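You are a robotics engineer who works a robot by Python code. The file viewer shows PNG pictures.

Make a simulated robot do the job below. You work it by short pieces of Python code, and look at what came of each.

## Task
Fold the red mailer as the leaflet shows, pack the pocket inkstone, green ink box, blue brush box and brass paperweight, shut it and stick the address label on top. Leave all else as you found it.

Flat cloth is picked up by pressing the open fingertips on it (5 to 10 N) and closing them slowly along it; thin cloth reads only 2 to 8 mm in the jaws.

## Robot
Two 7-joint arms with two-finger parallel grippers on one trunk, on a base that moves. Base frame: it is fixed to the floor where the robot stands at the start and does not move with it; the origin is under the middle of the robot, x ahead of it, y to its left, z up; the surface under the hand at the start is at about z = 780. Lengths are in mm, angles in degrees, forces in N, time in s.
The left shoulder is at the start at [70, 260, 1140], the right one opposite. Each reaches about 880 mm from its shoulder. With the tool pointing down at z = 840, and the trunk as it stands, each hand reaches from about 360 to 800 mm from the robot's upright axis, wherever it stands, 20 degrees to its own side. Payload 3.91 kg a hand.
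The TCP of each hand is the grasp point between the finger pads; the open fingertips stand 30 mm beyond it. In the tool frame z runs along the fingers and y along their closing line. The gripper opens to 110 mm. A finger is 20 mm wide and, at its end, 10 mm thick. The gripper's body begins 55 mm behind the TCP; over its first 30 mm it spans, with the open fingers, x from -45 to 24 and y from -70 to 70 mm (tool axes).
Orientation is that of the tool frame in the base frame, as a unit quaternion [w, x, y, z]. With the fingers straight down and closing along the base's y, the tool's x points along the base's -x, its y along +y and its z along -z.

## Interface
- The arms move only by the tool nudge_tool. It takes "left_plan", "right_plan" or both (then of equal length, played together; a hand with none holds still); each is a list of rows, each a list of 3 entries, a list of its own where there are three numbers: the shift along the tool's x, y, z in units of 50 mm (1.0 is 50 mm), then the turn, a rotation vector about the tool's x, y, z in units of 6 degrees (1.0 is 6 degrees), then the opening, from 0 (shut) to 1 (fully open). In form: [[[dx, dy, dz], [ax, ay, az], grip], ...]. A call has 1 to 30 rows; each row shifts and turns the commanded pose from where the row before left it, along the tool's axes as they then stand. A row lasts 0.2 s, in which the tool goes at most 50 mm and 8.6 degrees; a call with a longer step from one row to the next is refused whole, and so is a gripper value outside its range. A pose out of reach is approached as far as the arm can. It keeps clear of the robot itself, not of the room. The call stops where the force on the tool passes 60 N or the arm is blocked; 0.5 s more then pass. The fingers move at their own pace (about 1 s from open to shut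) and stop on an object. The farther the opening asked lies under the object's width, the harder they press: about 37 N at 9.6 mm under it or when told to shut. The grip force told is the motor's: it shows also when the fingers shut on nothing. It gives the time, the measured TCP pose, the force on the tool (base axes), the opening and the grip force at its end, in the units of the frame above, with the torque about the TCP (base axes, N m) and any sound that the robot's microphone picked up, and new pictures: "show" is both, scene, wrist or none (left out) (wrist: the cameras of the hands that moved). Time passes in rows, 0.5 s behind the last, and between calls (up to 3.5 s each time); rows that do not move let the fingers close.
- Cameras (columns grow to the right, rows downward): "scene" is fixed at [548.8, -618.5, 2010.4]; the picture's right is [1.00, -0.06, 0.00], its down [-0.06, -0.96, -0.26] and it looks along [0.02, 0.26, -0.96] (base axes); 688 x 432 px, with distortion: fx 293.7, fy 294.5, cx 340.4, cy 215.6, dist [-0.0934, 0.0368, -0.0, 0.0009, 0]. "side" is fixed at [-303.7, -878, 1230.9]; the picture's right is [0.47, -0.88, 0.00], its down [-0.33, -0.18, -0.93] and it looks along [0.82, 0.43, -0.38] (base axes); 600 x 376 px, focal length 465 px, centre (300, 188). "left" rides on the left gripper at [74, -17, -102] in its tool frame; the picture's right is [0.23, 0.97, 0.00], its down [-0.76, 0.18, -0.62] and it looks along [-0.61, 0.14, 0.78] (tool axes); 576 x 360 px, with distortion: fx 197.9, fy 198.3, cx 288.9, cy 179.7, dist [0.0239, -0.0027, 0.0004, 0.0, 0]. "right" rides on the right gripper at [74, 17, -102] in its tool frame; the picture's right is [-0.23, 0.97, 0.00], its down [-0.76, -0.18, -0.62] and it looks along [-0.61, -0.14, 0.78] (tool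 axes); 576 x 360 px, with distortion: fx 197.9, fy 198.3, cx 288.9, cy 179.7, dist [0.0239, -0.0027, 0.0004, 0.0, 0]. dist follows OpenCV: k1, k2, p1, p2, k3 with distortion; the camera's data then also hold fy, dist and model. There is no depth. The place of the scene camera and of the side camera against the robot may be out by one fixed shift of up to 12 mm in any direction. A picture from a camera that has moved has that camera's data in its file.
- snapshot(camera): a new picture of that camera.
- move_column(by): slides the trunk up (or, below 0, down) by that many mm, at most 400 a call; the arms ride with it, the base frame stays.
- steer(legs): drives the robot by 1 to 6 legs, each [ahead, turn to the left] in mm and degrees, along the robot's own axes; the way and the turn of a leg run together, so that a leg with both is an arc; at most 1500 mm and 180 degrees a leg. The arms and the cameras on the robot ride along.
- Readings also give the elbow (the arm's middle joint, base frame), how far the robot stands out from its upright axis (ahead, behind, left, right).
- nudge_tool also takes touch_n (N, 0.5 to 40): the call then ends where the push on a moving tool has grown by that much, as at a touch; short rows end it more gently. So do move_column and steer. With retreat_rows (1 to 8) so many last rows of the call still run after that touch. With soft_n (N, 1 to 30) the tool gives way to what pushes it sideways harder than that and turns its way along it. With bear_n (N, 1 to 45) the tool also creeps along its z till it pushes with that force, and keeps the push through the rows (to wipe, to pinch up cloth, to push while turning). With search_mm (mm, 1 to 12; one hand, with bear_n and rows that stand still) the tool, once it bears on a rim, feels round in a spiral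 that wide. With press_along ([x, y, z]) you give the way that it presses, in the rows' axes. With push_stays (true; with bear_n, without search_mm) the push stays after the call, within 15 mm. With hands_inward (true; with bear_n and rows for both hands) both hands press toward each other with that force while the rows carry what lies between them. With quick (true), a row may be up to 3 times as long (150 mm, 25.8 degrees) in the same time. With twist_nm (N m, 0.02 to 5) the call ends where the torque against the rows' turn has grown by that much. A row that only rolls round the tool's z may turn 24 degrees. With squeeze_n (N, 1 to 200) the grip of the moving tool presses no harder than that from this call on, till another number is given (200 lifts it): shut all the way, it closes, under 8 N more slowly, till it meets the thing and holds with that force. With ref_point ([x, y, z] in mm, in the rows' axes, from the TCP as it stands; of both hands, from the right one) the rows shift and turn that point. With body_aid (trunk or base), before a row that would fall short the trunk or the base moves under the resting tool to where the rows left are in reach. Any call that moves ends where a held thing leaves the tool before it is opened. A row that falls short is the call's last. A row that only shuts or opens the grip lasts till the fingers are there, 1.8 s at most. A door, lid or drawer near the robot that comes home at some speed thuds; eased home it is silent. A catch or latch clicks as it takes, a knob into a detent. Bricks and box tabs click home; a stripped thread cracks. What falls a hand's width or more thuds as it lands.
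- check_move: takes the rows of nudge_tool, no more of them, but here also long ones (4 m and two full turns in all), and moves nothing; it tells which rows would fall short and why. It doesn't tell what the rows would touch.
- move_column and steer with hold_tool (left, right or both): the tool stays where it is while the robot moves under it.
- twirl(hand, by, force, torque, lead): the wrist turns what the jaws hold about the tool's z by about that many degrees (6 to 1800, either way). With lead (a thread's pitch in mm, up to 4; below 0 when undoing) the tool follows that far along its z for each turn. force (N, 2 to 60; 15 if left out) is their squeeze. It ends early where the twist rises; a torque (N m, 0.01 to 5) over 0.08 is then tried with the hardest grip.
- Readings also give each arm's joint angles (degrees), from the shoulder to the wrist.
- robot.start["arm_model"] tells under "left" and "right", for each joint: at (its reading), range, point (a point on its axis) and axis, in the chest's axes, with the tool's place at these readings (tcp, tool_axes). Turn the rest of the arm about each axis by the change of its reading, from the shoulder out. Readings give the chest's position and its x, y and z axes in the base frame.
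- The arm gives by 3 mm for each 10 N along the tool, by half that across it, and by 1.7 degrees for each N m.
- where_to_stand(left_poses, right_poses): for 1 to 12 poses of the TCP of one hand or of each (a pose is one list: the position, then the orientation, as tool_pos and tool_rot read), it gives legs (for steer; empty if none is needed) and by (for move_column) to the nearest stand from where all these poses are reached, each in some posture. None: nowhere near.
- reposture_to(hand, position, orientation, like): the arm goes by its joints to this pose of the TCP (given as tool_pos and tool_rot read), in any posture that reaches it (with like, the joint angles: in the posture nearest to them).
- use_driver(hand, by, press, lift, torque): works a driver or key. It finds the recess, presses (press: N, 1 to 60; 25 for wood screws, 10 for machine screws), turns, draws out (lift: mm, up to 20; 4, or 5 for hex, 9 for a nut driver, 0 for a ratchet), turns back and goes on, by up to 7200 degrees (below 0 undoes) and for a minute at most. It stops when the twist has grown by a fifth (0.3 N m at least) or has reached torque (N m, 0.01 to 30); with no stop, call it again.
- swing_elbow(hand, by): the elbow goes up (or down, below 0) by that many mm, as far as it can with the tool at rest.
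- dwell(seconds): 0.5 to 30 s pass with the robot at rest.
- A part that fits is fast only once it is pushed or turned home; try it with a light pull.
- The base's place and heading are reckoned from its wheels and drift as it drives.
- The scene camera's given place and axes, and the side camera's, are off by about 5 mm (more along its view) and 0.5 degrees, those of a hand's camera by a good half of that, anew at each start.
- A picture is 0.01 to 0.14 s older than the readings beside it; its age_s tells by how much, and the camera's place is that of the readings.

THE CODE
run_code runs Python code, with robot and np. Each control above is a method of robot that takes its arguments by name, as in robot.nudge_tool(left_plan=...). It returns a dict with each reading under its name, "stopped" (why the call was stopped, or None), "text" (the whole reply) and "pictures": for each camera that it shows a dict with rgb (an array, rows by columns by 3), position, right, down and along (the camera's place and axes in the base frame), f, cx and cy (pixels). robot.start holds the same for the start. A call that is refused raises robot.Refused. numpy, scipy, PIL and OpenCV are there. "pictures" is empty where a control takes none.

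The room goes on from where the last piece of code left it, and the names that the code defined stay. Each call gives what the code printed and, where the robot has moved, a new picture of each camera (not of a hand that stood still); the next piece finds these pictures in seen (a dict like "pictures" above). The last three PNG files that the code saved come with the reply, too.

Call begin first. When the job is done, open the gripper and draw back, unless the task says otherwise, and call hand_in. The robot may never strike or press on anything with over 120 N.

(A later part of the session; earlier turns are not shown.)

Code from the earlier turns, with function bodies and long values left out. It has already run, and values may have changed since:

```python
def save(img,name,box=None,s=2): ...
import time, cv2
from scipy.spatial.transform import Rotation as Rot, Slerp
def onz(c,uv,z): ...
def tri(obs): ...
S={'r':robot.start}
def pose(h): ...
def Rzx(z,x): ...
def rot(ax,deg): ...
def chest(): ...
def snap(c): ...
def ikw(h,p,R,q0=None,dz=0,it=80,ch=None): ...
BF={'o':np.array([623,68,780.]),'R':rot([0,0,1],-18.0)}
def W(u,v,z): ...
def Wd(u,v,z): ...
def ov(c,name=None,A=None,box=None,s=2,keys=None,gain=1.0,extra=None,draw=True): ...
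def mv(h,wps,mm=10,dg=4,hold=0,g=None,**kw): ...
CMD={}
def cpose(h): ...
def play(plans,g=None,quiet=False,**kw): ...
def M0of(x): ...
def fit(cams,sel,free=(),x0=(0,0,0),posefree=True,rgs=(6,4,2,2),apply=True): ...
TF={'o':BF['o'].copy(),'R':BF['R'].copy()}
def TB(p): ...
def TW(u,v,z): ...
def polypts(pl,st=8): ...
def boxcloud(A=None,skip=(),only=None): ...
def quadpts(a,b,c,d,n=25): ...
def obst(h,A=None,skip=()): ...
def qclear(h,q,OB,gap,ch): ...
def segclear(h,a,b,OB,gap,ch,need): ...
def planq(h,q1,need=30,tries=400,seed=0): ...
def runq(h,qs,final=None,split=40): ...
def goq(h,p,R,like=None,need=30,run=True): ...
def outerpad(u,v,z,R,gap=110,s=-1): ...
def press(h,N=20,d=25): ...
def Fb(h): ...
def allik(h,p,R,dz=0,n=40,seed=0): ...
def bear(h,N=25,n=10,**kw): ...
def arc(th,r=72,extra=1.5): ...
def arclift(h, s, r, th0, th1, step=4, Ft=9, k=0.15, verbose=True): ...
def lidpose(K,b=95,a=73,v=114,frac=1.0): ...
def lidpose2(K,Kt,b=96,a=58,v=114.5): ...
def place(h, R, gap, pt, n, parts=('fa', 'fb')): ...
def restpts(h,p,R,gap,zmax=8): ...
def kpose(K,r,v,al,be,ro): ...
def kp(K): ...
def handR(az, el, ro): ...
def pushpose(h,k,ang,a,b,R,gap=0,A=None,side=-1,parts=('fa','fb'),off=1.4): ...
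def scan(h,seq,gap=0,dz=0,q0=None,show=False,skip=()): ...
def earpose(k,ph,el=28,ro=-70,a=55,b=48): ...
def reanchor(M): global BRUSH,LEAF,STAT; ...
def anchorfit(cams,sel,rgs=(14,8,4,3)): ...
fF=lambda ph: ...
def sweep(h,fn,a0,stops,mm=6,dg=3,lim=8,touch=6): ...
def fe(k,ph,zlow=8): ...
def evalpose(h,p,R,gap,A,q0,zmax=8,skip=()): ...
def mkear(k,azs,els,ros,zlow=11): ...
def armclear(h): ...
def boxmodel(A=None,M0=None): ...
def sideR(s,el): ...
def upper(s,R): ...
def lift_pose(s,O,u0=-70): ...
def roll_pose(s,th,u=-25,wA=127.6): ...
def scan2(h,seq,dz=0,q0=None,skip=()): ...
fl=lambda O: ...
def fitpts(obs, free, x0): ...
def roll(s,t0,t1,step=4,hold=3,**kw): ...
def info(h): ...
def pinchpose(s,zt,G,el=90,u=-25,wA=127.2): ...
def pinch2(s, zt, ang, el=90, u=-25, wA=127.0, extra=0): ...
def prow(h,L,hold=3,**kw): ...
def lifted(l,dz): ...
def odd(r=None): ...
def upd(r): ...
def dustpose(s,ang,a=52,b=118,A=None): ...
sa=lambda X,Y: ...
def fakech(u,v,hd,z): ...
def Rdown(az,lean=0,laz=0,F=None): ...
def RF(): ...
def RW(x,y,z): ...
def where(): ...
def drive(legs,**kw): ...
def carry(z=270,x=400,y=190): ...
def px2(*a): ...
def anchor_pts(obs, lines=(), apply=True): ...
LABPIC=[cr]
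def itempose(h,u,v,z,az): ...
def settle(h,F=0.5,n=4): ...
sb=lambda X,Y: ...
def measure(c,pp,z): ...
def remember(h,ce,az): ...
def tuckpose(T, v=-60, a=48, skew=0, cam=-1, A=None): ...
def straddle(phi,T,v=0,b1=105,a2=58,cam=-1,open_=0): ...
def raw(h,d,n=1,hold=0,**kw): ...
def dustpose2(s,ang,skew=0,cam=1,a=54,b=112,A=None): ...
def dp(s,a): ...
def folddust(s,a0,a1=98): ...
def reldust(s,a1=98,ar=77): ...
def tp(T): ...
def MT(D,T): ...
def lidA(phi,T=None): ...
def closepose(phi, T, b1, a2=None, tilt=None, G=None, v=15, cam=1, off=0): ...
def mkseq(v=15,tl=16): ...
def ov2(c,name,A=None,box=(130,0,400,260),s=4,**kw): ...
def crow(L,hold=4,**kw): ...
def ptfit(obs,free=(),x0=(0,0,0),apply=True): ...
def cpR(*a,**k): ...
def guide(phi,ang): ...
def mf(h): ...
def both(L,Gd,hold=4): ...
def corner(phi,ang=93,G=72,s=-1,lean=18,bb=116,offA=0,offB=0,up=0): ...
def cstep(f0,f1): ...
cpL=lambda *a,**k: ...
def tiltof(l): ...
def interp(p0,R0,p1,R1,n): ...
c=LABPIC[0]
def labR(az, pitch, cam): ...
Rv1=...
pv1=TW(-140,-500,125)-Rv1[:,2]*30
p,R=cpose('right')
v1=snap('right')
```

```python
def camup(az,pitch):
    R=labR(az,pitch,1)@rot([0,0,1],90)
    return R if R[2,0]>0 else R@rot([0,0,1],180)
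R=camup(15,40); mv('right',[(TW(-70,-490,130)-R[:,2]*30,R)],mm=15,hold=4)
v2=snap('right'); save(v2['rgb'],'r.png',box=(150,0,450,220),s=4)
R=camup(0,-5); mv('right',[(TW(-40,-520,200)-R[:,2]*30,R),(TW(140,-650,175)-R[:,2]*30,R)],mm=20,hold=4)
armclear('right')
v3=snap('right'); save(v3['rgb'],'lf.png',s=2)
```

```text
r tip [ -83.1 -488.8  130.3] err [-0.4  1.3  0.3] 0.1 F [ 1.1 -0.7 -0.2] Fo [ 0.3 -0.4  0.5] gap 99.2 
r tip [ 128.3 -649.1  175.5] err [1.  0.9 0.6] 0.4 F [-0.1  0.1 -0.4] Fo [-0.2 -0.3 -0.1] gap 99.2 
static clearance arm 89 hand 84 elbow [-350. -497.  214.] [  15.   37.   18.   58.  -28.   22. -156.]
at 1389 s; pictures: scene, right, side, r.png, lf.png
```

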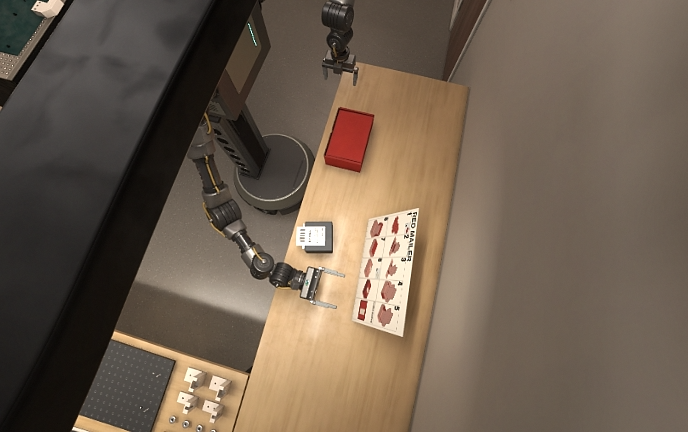

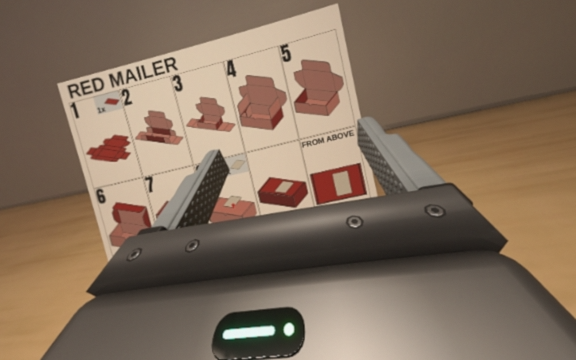

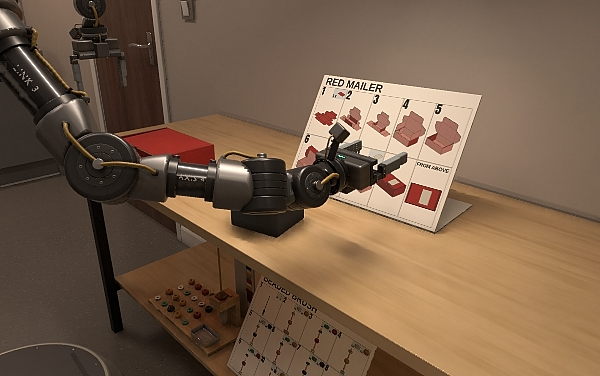

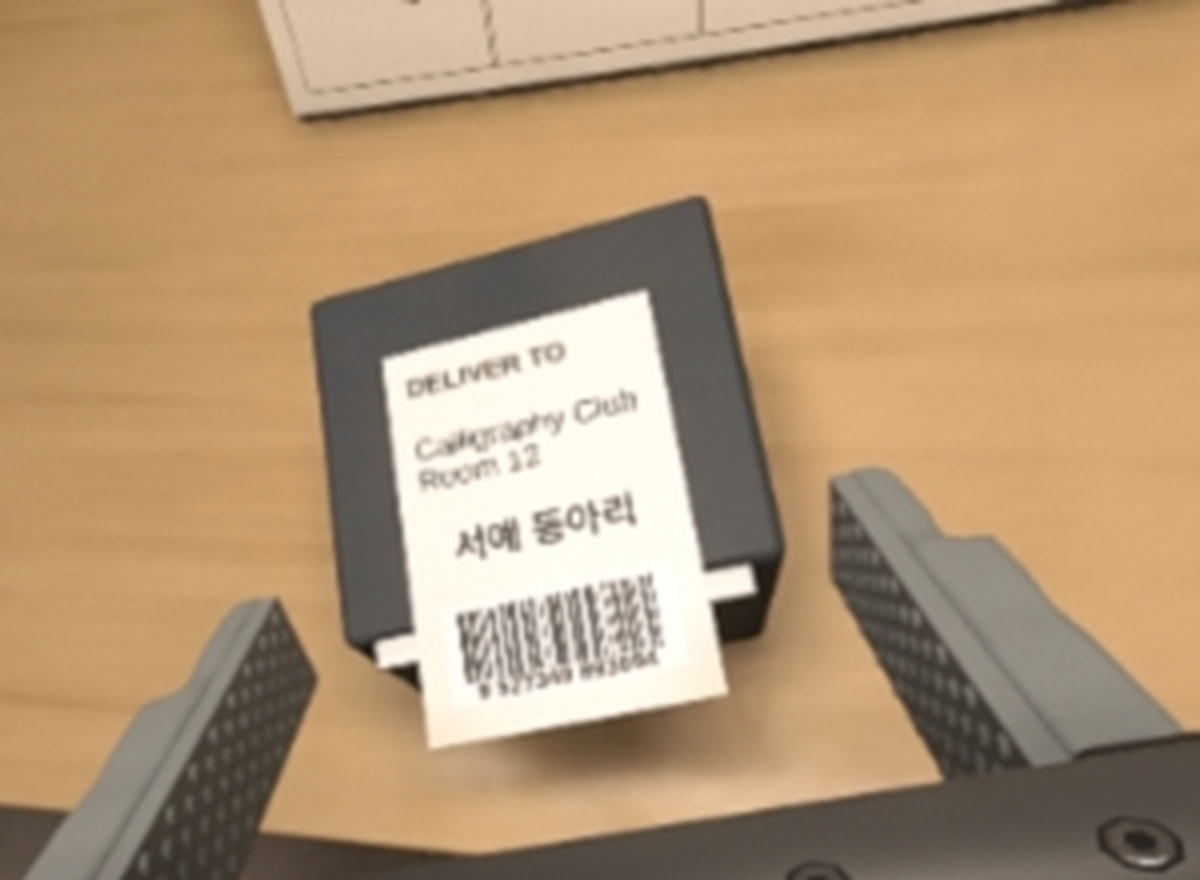

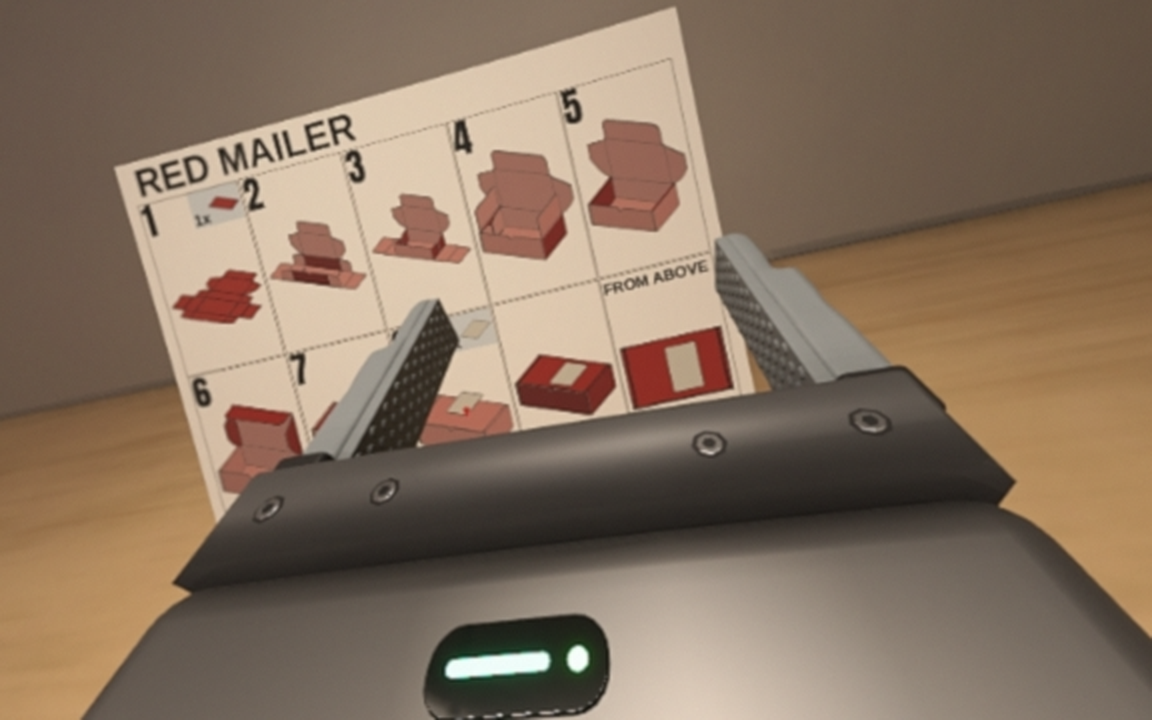

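```python
ims=[np.asarray(snap('right')['rgb']).astype(float) for _ in range(4)]; m=np.mean(ims,0)
save(np.clip(m*1.3,0,255),'lf.png',box=(250,150,380,215),s=10)
R=camup(0,-5); mv('right',[(TW(-40,-520,200)-R[:,2]*30,R)],mm=20)
R=camup(15,20); mv('right',[(TW(-170,-515,130)-R[:,2]*30,R)],mm=20,hold=2)
print(np.round(S['r']['right_joint angles']))
```

```text
r tip [ -52.5 -519.3  200.3] err [0.2 0.7 0.4] 0.4 F [-0.5  0.   0.9] Fo [ 1.4  0.8 -0.3] gap 99.2 
r tip [-181.7 -514.2  129.5] err [ 1.   0.7 -0.6] 0.4 F [-0.4  0.4  0.5] Fo [-0.3 -0.1  0.6] gap 99.2 
[ -47.   34.   42.  114.  -36.   12. -140.]
at 1394 s; pictures: scene, right, side, lf.png
```

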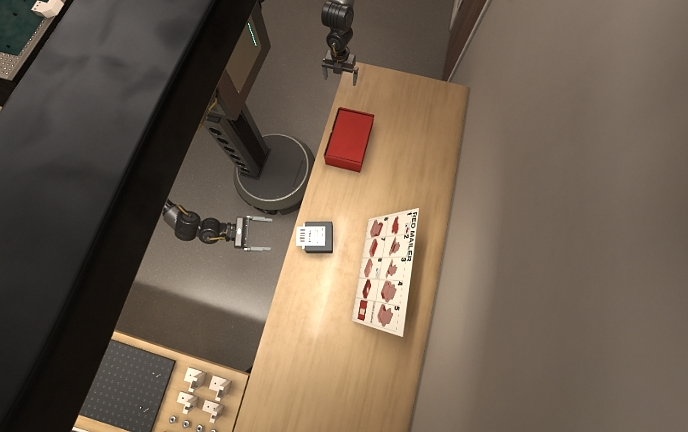

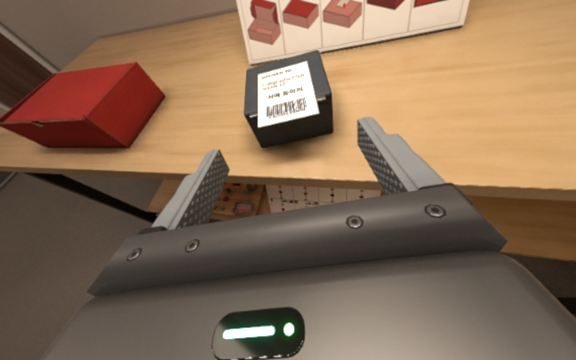

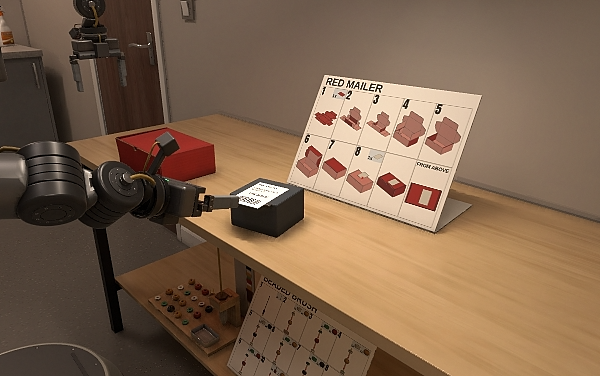

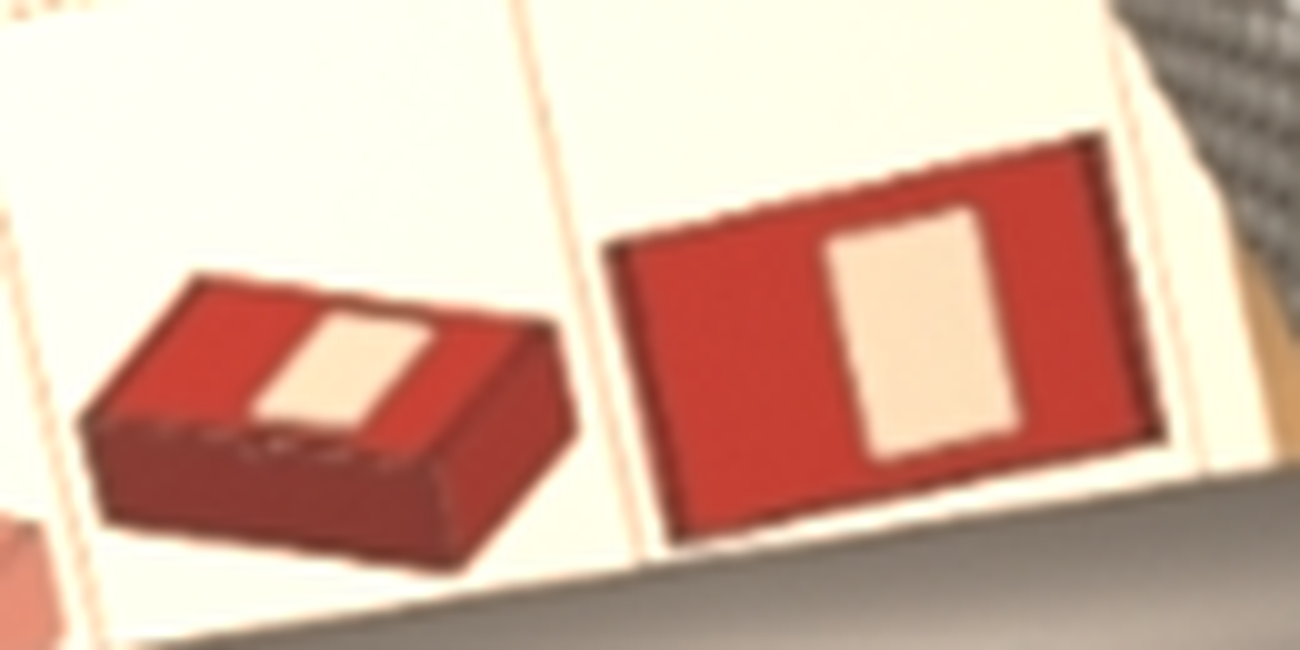

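```python
Hm=cv2.getPerspectiveTransform(np.float32([(602,243),(1104,129),(1169,441),(671,549)]),np.float32([(81.5,127),(81.5,-127),(-81.5,-127),(-81.5,127)]))
Q=cv2.perspectiveTransform(np.float32([[(823,240),(972,205),(1024,427),(873,466)]]),Hm)[0]; print(np.round(Q,1),Q.mean(0))
z4=lambda x,y:np.array([150+(x+0.5)/4-0.5,(y+0.5)/4-0.5])
o1=[(523,167),(629,141),(659,261),(524,290)]; o2=[(383,358),(648,289),(728,693),(429,749)]
for a,b in zip(o1,o2):
    p,e=tri([(v1,px2(*a)[0]),(v2,z4(*b))]); print(np.round(TB(p),1),e)
R=labR(15,0,1); print(np.round(S['r']['right_joint angles']), S['r']["right joints allow a turn about the tool's z of"])
for cam in (1,-1):
    R=labR(15,0,cam); print(cam,np.round(ikw('right',TW(-150,-510,80)-R[:,2]*30,R,np.array(S['r']['right_joint angles']))[0]))
```

```text
[[ 58.   19.2]
 [ 58.6 -56.3]
 [-58.5 -58.6]
 [-61.6  18.8]] [ -0.86186886 -19.211779  ]
[  19.1 -416.7   76.9] [array([-0.2,  0. ]), array([ 0.3, -0. ])]
[  40.8 -491.5   74.7] [array([-0.3,  0.1]), array([ 0.4, -0.1])]
[ -72.  -521.7   73. ] [array([-0.3,  0.1]), array([ 0.3, -0. ])]
[ -92.7 -445.4   73.2] [array([-0.3,  0. ]), array([ 0.3, -0. ])]
[ -47.   34.   42.  114.  -36.   12. -140.] [320.0, -30.0]
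1 [  -0.   67.  -88.   83.   84.   16. -172.]
-1 [-33.  26.  34.  92. -35.  35. -69.]
at 1394 s; pictures: none, as the robot has not moved
```

```python
LAZ=14.7; Rl=labR(LAZ,0,-1); dl=Rl[:,2]; Lend=TW(-82.4,-483.6,73.5)
mv('right',[(Lend-dl*100+[0,0,45],Rl)],mm=15,dg=7,g=40/110)
mv('right',[(Lend-dl*55+[0,0,17],Rl)],mm=10,hold=4)
armclear('right')
v4=snap('right'); print(np.round(TB(v4['position']),1)); save(v4['rgb'],'r.png',s=2)
LC=np.array([TW(19.1,-416.7,75),TW(40.8,-491.5,75),TW(-72,-521.7,73),TW(-92.7,-445.4,73)])
ov(v4,'r2.png',s=5,box=(180,0,400,220),draw=False,extra=[LC],gain=1.3)
```

```text
r tip [-162.5 -500.7  119.1] err [0.3 0.8 0.8] 0.5 F [-0.8 -0.2 -0.2] Fo [ 0.7  0.4 -0.3] gap 40.4 
r tip [-121.8 -489.2   90.9] err [-2.5  0.9  0.6] 0.4 F [-0.6  0.6  0. ] Fo [-0.8  0.5 -0.1] gap 40.4 
static clearance arm 227 hand 54 elbow [-583. -406.  168.] [-26.  20.  38.  95. -45.  25. -72.]
[-219.  -593.4   75.9]
at 1400 s; pictures: scene, right, side, r.png, r2.png
```

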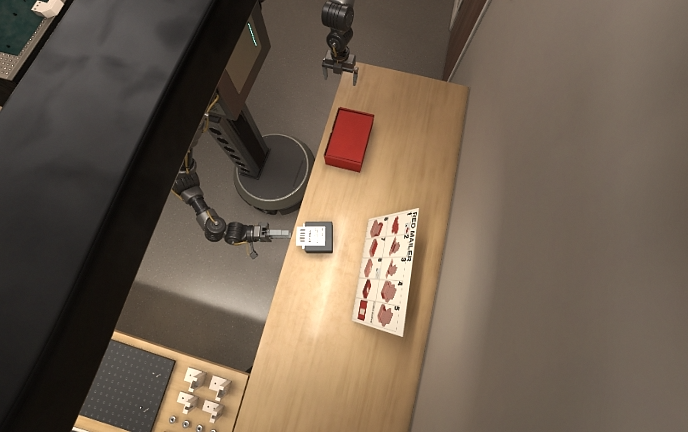

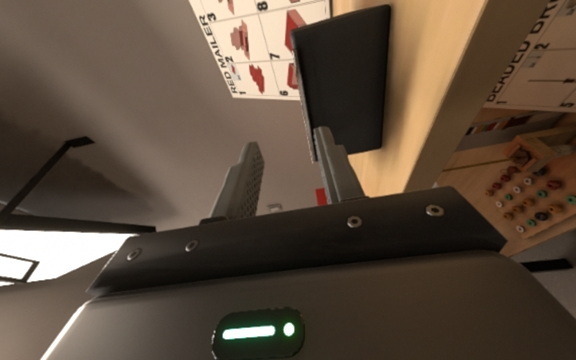

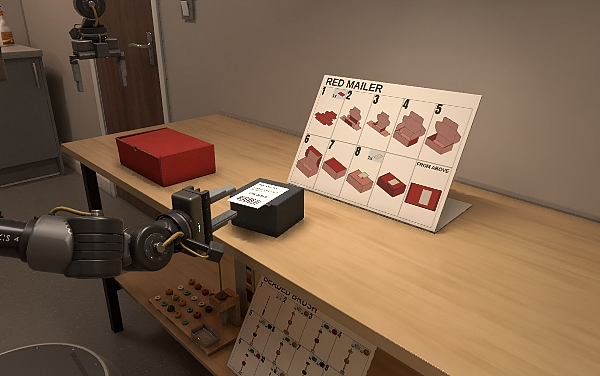

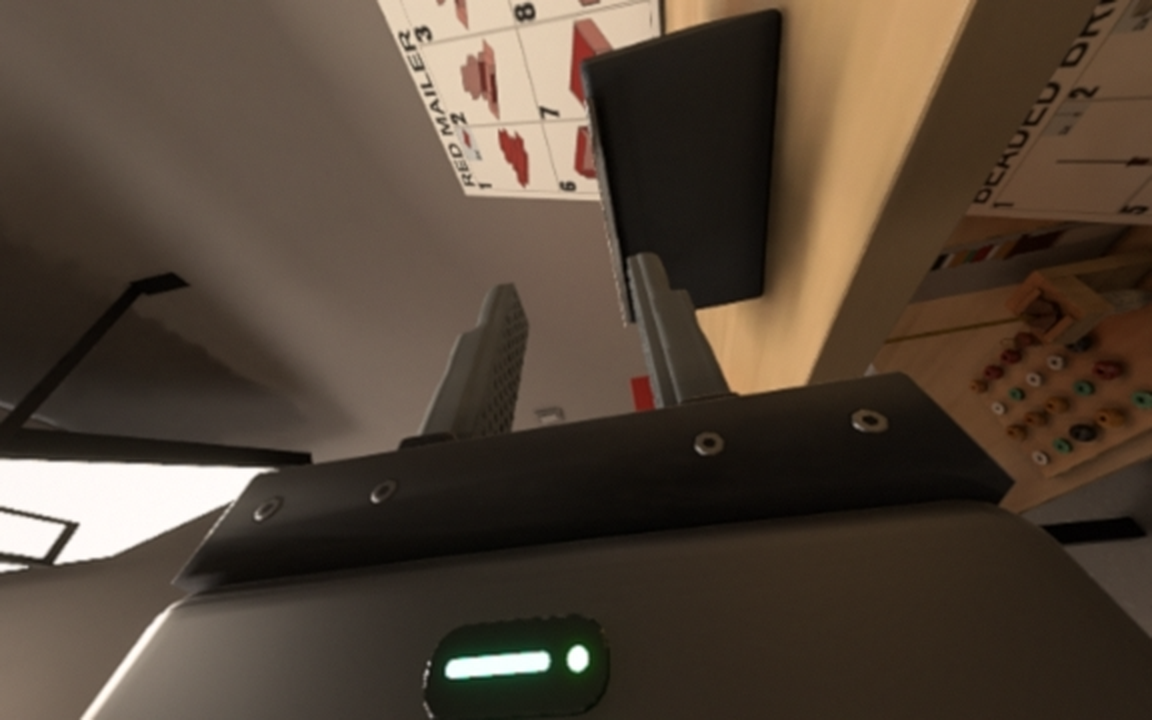

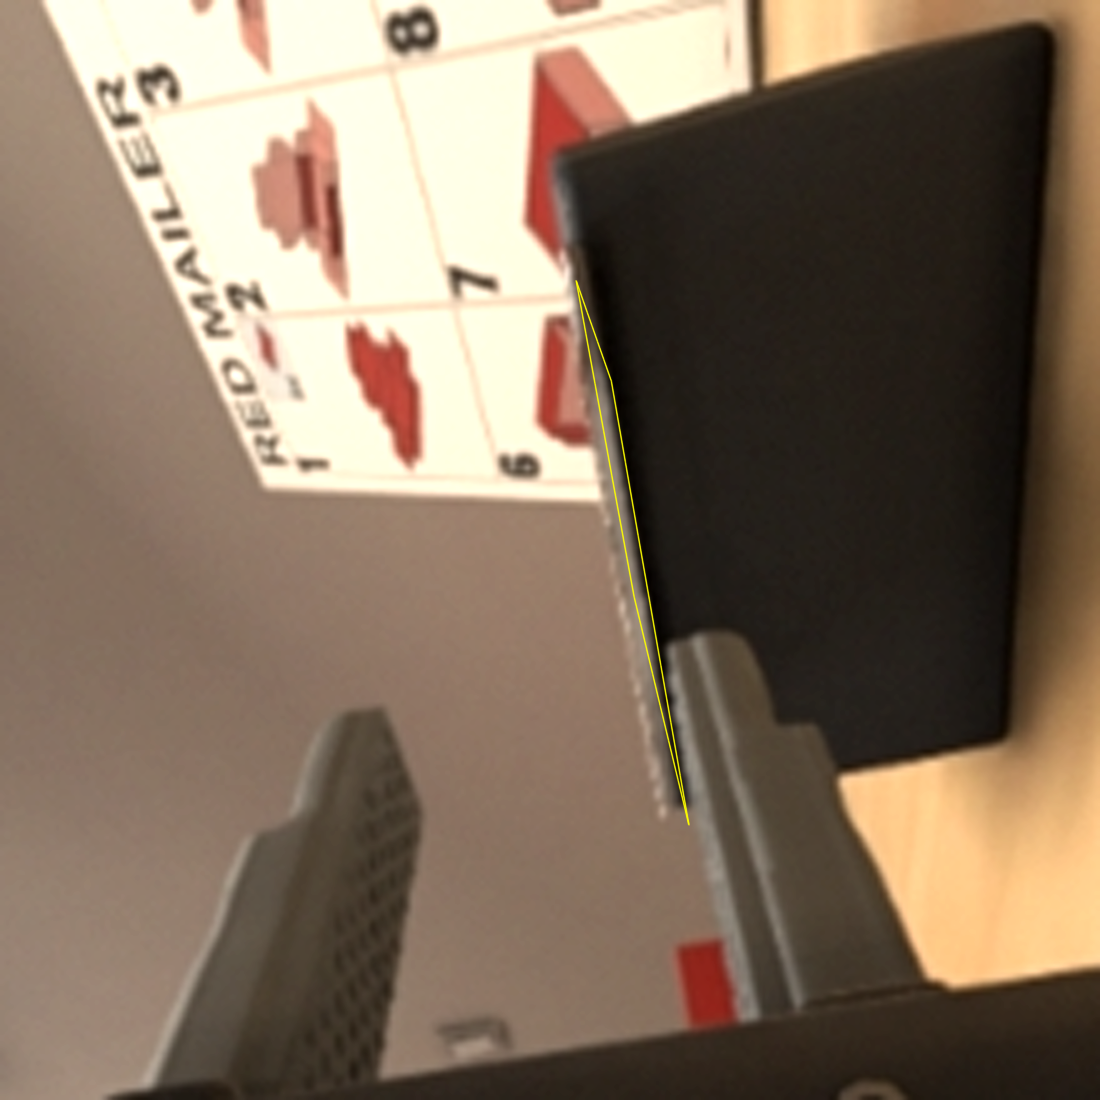

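```python
z5=lambda x,y:np.array([180+(x+0.5)/5-0.5,(y+0.5)/5-0.5])
p,e=tri([(v1,px2(524,290)[0]),(v2,z4(429,749)),(v4,z5(665,817))]); print(np.round(TB(p),1),e)
p,e=tri([(v1,px2(659,261)[0]),(v2,z4(728,693)),(v4,z5(566,262))]); print(np.round(TB(p),1),e)
Q=onz(v2,np.array([z4(*b) for b in o2]),780+76.5); print(np.round(TB(Q),1))
Lend=(Q[2]+Q[3])/2; d=(Q[0]+Q[1])/2-Lend; LLEN=np.linalg.norm(d); LAZ=np.degrees(np.arctan2(*(TF['R'].T@d)[[1,0]])); print(np.round(TB(Lend),1),LLEN,LAZ,np.linalg.norm(Q[2]-Q[3]),np.linalg.norm(Q[0]-Q[1]))
d/=LLEN
for uv in [(375,641),(381,671),(752,563),(757,595),(350,645),(782,552)]:
    q=onz(v2,z4(*uv)[None],780+74)[0]; print(uv,round((q-Lend)@d,1))
```

```text
[ -93.3 -447.3   76.5] [array([ 0.1, -1.4]), array([0.8, 0.3]), array([1. , 1.4])]
[ -70.4 -526.6   74.5] [array([ 4.2, -2. ]), array([ 5.5, -1.5]), array([ 5.5, 16.4])]
[[  19.4 -416.2   76.5]
 [  39.3 -491.3   76.5]
 [ -72.8 -521.3   76.5]
 [ -93.1 -446.3   76.5]]
[ -83.  -483.8   76.5] 116.29269108418997 14.991713525557538 77.69488773891314 77.75685790778233
(375, 641) 32.9
(381, 671) 24.2
(752, 563) 32.9
(757, 595) 24.3
(350, 645) 33.3
(782, 552) 34.2
at 1400 s; pictures: none, as the robot has not moved
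```

```python
Rl=labR(LAZ,0,-1); dl=Rl[:,2]; GD=18
pg=Lend+dl*(GD-30)
mv('right',[(pg-dl*30,Rl)],mm=8,hold=2,g=30/110)
mv('right',[(pg,Rl)],mm=5,hold=4,touch_n=3)
v5=snap('right'); ov(v5,'r.png',s=5,box=(180,0,400,220),draw=False,gain=1.5)
ov(snap('side'),'s.png',box=(180,160,320,250),s=8,draw=False)
```

```text
r tip [-107.3 -486.    76.5] err [-0.  1.  0.] 0.1 F [ 0.1  0.  -0.2] Fo [ 0.5 -0.  -0.2] gap 30.3 
r tip [ -78.4 -477.8   76.2] err [-0.1  1.4 -0.2] 0.3 F [-0.1  0.6  0.3] Fo [ 0.1 -0.1  0.2] gap 30.3
at 1403 s; pictures: scene, right, side, r.png, s.png
```

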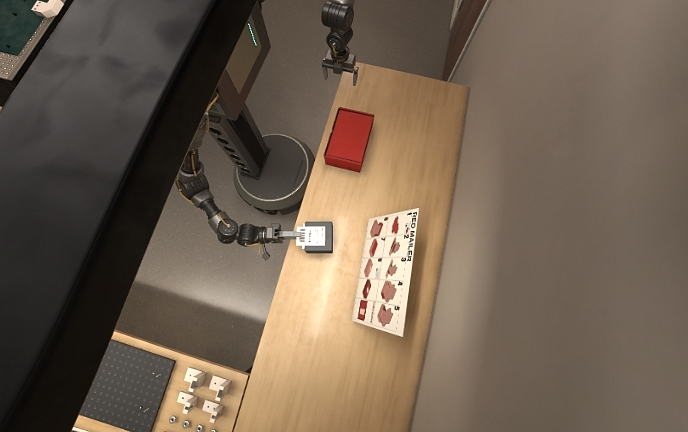

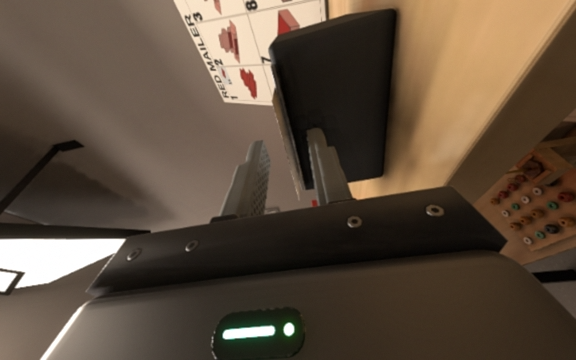

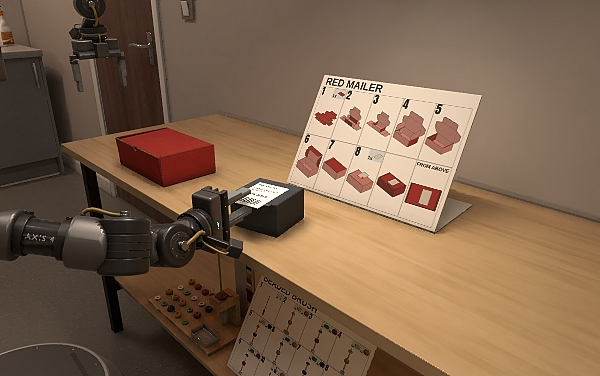

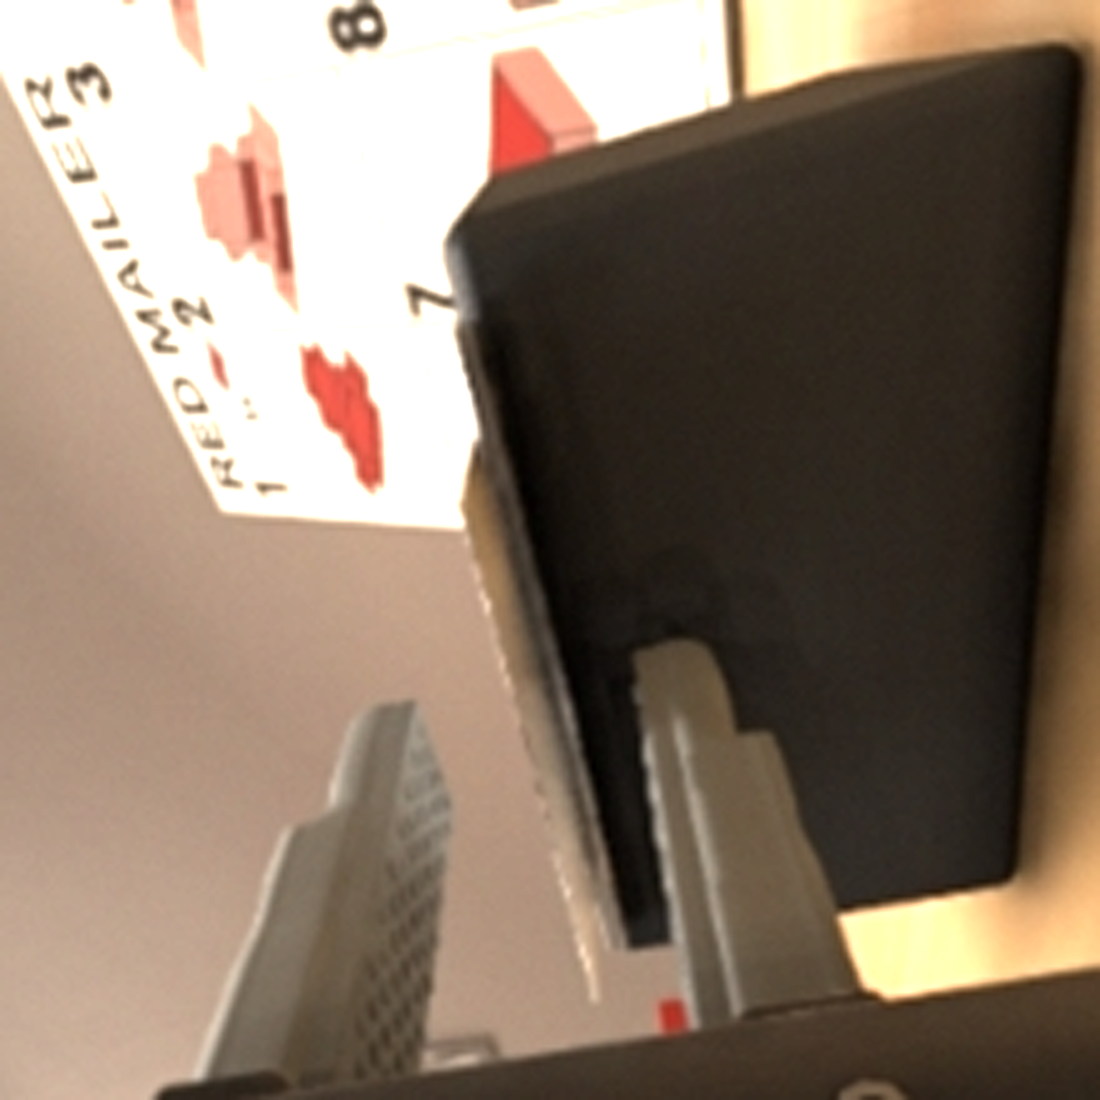

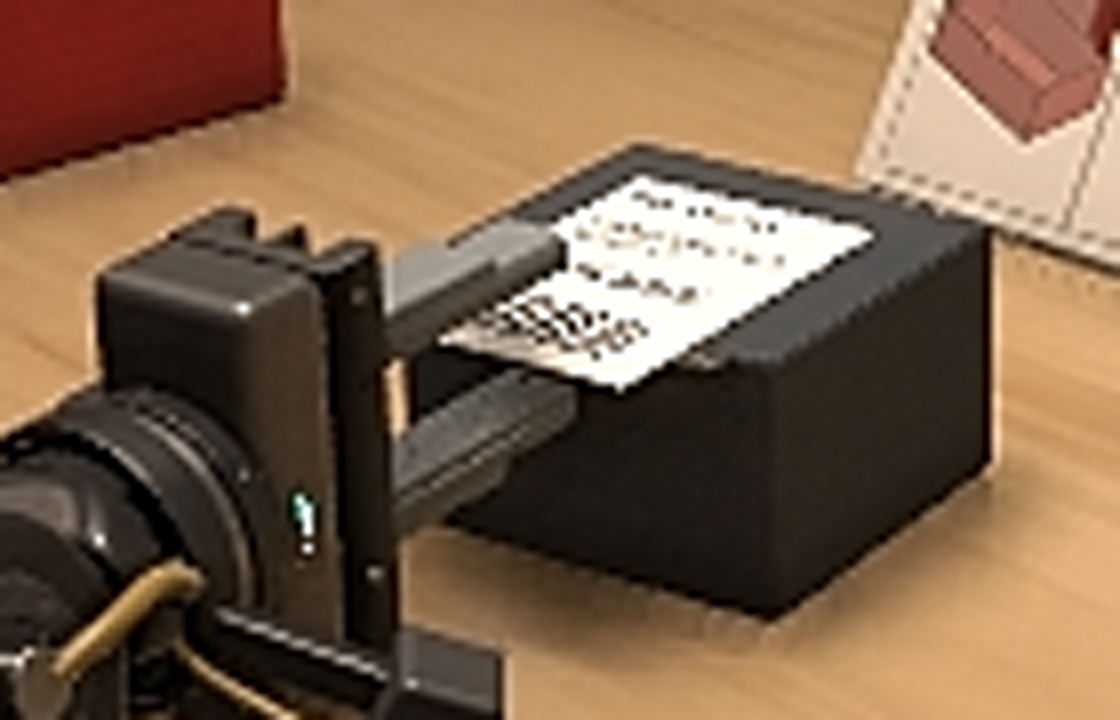

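```python
p_,R_=pose('right')
for uv,o in (((461,507),2),((597,1002),3)):
    q,e=tri([(v2,z4(*o2[o])),(v5,z5(*uv))]); print('tool frame',np.round((q-p_)@R_,1),e)
for g in (20,12,6,0):
    play({'right':[(pg,Rl)]*4},g=g/110,quiet=True,squeeze_n=20); r=S['r']; print(g,r['right_finger_gap'],r['right_gripper_force'],np.round(TF['R'].T@np.array(r['right_wrist_force']),1),r['right_moment'])
play({'right':[(pg,Rl)]*5},quiet=True); r=S['r']; print(r['right_finger_gap'],r['right_gripper_force'],np.round(mf('right'),1))
v5=snap('right'); ov(v5,'r.png',s=5,box=(180,0,400,220),draw=False,gain=1.5)
ov(snap('side'),'s.png',box=(180,160,320,250),s=8,draw=False)
```

```text
tool frame [41.4 -1.6 11.8] [array([ 1.2, -0.6]), array([0.8, 2.3])]
tool frame [-36.5  -2.1  11.6] [array([ 0.3, -0.4]), array([0.1, 0.6])]
20 20.3 0.1 [ 0.2 -1.1 -0.8] [0.02, -0.03, -0.01]
12 12.5 0.0 [ 0.   0.3 -0.1] [0.0, 0.02, 0.01]
6 6.6 0.1 [ 0.1  0.1 -0.9] [-0.01, -0.02, -0.01]
0 0.1 9.1 [-0.2 -0.5  0.4] [-0.03, 0.01, 0.03]
0.1 9.4 [ 0.2 -0.1  0.1]
at 1414 s; pictures: scene, right, side, r.png, s.png
```

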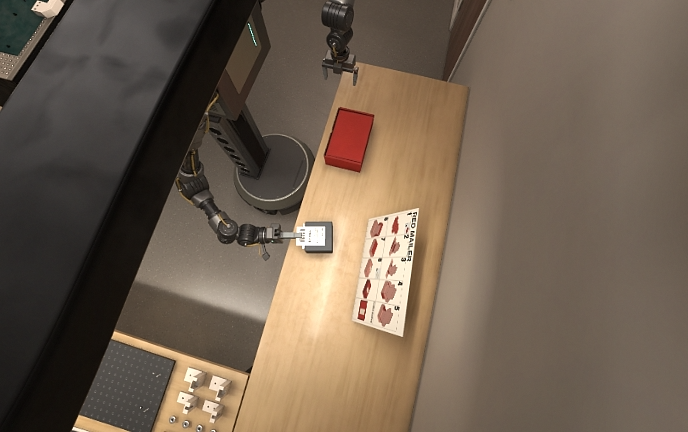

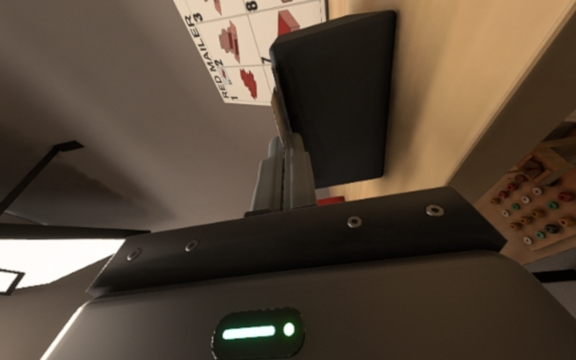

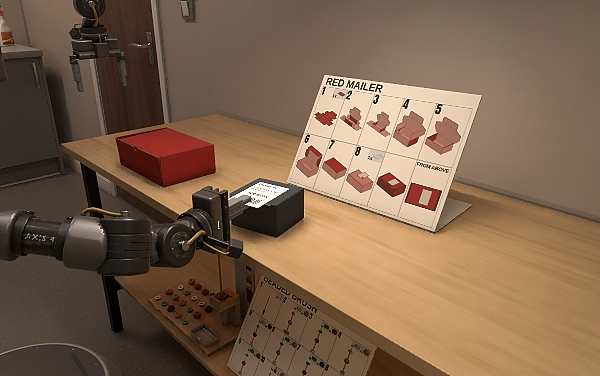

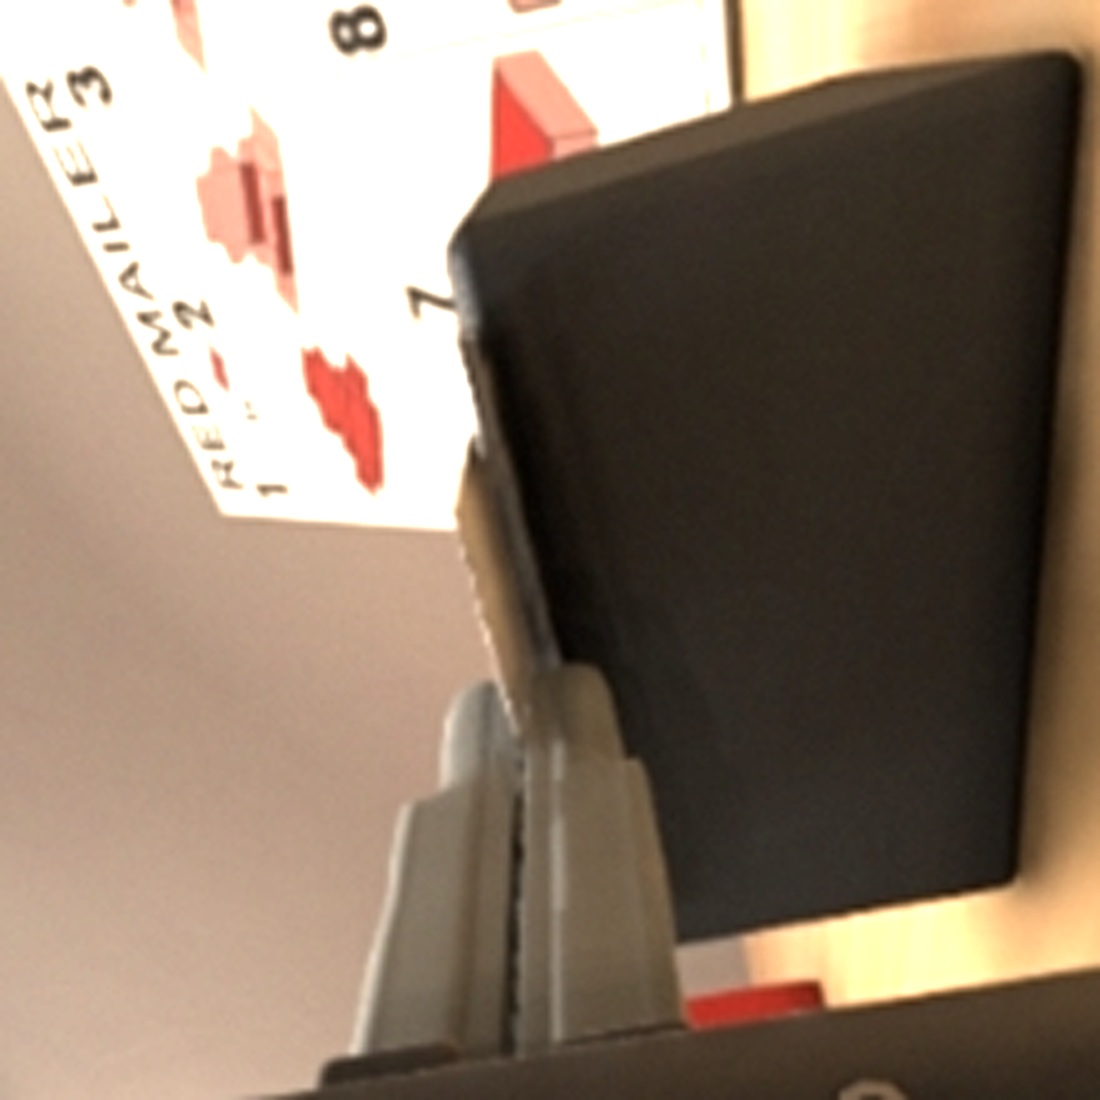

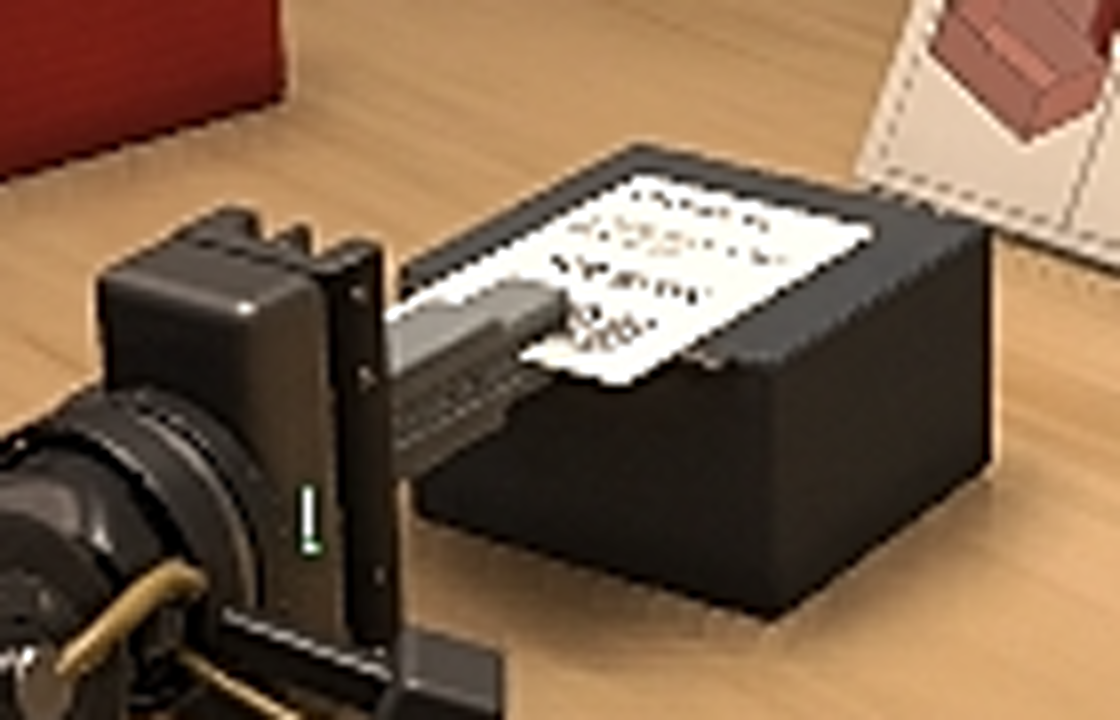

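```python
play({'right':[(pg,Rl)]*6},g=0,quiet=True,squeeze_n=200); r=S['r']; print(r['right_finger_gap'],r['right_gripper_force'])
for up,back in ((3,1),(8,4),(16,10),(30,20)):
    mv('right',[(pg+[0,0,up]-dl*back,Rl)],mm=2.5,hold=3)
    if np.linalg.norm(mf('right'))>6 or S['r']['stopped']: break
v6=snap('right'); ov(v6,'r.png',s=4,box=(160,0,420,220),draw=False,gain=1.5)
ov(snap('side'),'s.png',box=(180,150,320,250),s=8,draw=False)
```

```text
0.1 8.7
r tip [ -79.4 -480.    79.9] err [-0.1 -0.5  0.5] 0.3 F [ 0.2 -1.1 -0.1] Fo [-1.9 -0.9  0.6] gap 0.1 
r tip [ -82.6 -480.2   84.6] err [-0.4  0.   0.2] 0.3 F [-0.4  0.9  0.1] Fo [0.2 0.2 0.7] gap 0.1 
r tip [ -86.4 -482.5   92.9] err [ 1.6 -0.7  0.5] 0.3 F [ 0.9 -0.1 -1.1] Fo [-0.3  0.1  1.3] gap 0.1 
r tip [ -98.4 -482.9  105.3] err [-0.8  1.5 -1.1] 0.3 F [-0.1  0.5  1.4] Fo [ 0.2 -1.2  0.6] gap 0.1
at 1421 s; pictures: scene, right, side, r.png, s.png
```

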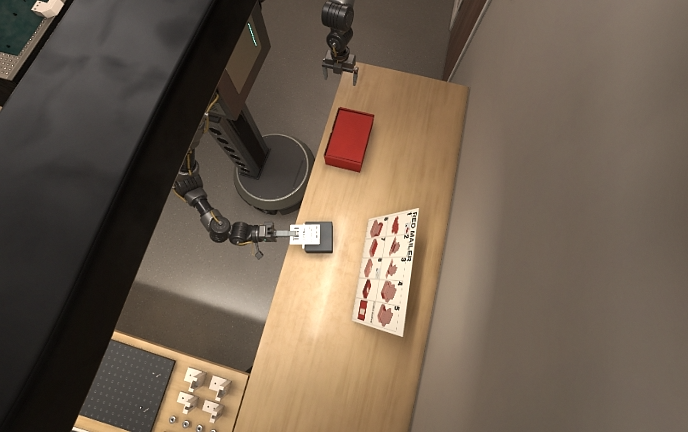

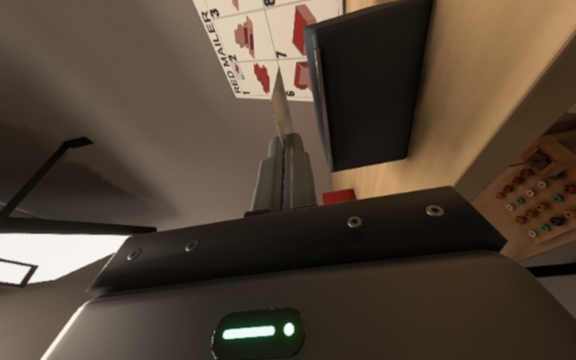

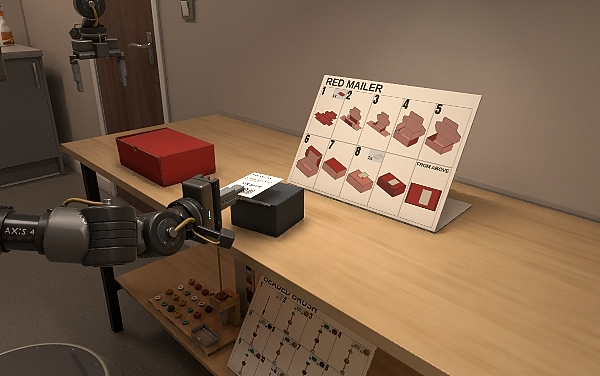

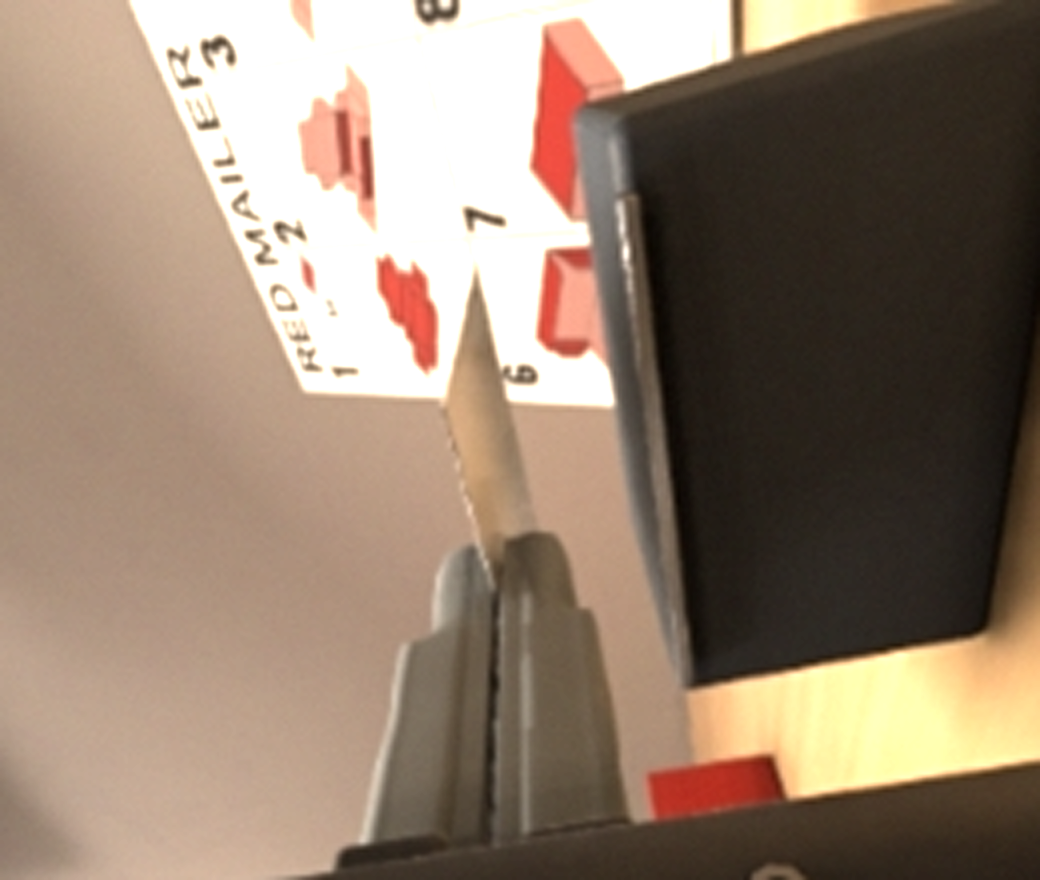

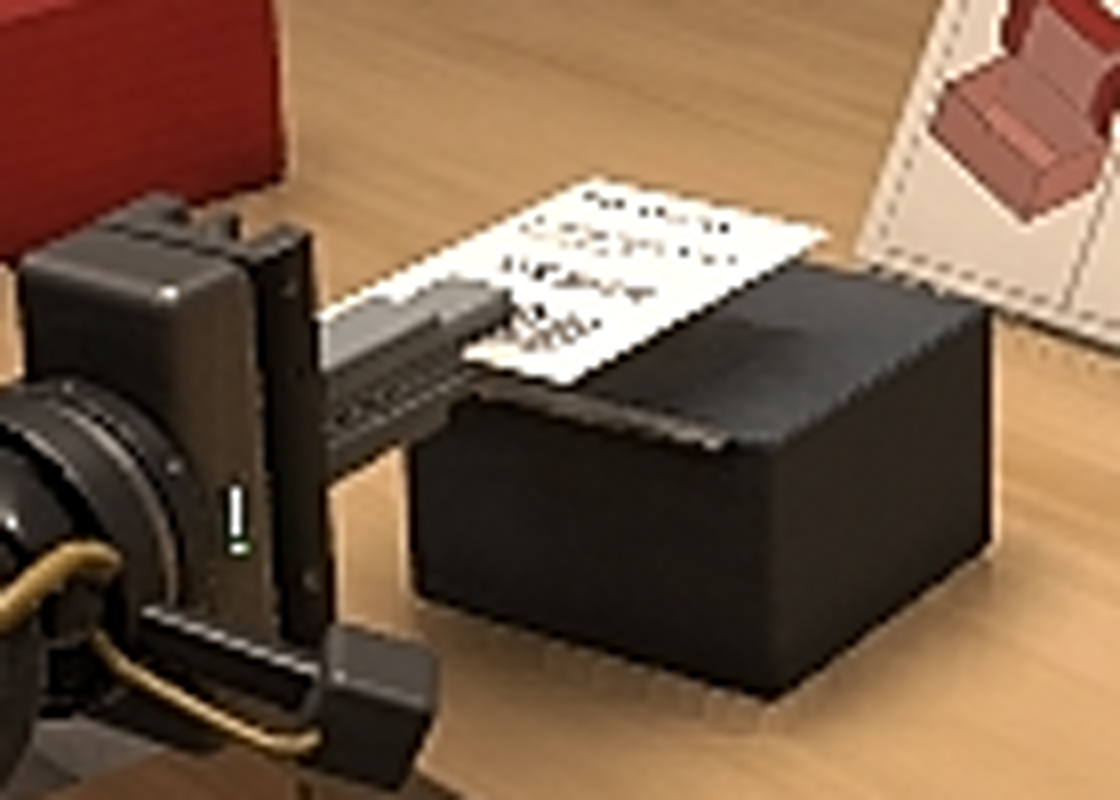

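```python
mv('right',[(pg+[0,0,70]-dl*50,Rl)],mm=10,hold=1)
for az in (0,90,180):
    R=Rdown(az,F=BF); print(az,scan('left',[((W(0,0,260),R),{}),((W(48,-19,140),R),{}),((W(-45,-19,115),R),{})],gap=0,q0=np.array(S['r']['left_joint angles'])))
print(np.round(S['r']['left_joint angles']))
```

```text
r tip [-127.9 -491.6  145.8] err [-1.3  0.5 -0.5] 0.4 F [ 0.5 -0.3 -0.6] Fo [ 0.2  0.5 -0.4] gap 0.1 
0 {'err': 0, 'marg': 15, 'clear': 29, 'zmin': 170, 'other': 406, 'q0': [113, 22, -118, 127, -62, 5, 103]}
90 {'err': 0, 'marg': 15, 'clear': 29, 'zmin': 170, 'other': 423, 'q0': [113, 22, -118, 127, -62, 5, 103]}
180 {'err': 17, 'marg': 0, 'clear': 29, 'zmin': 170, 'other': 406, 'q0': [113, 22, -118, 127, -62, 5, 103]}
[ 113.   22. -118.  127.  -62.    5.  103.]
at 1422 s; pictures: scene, right, side
```

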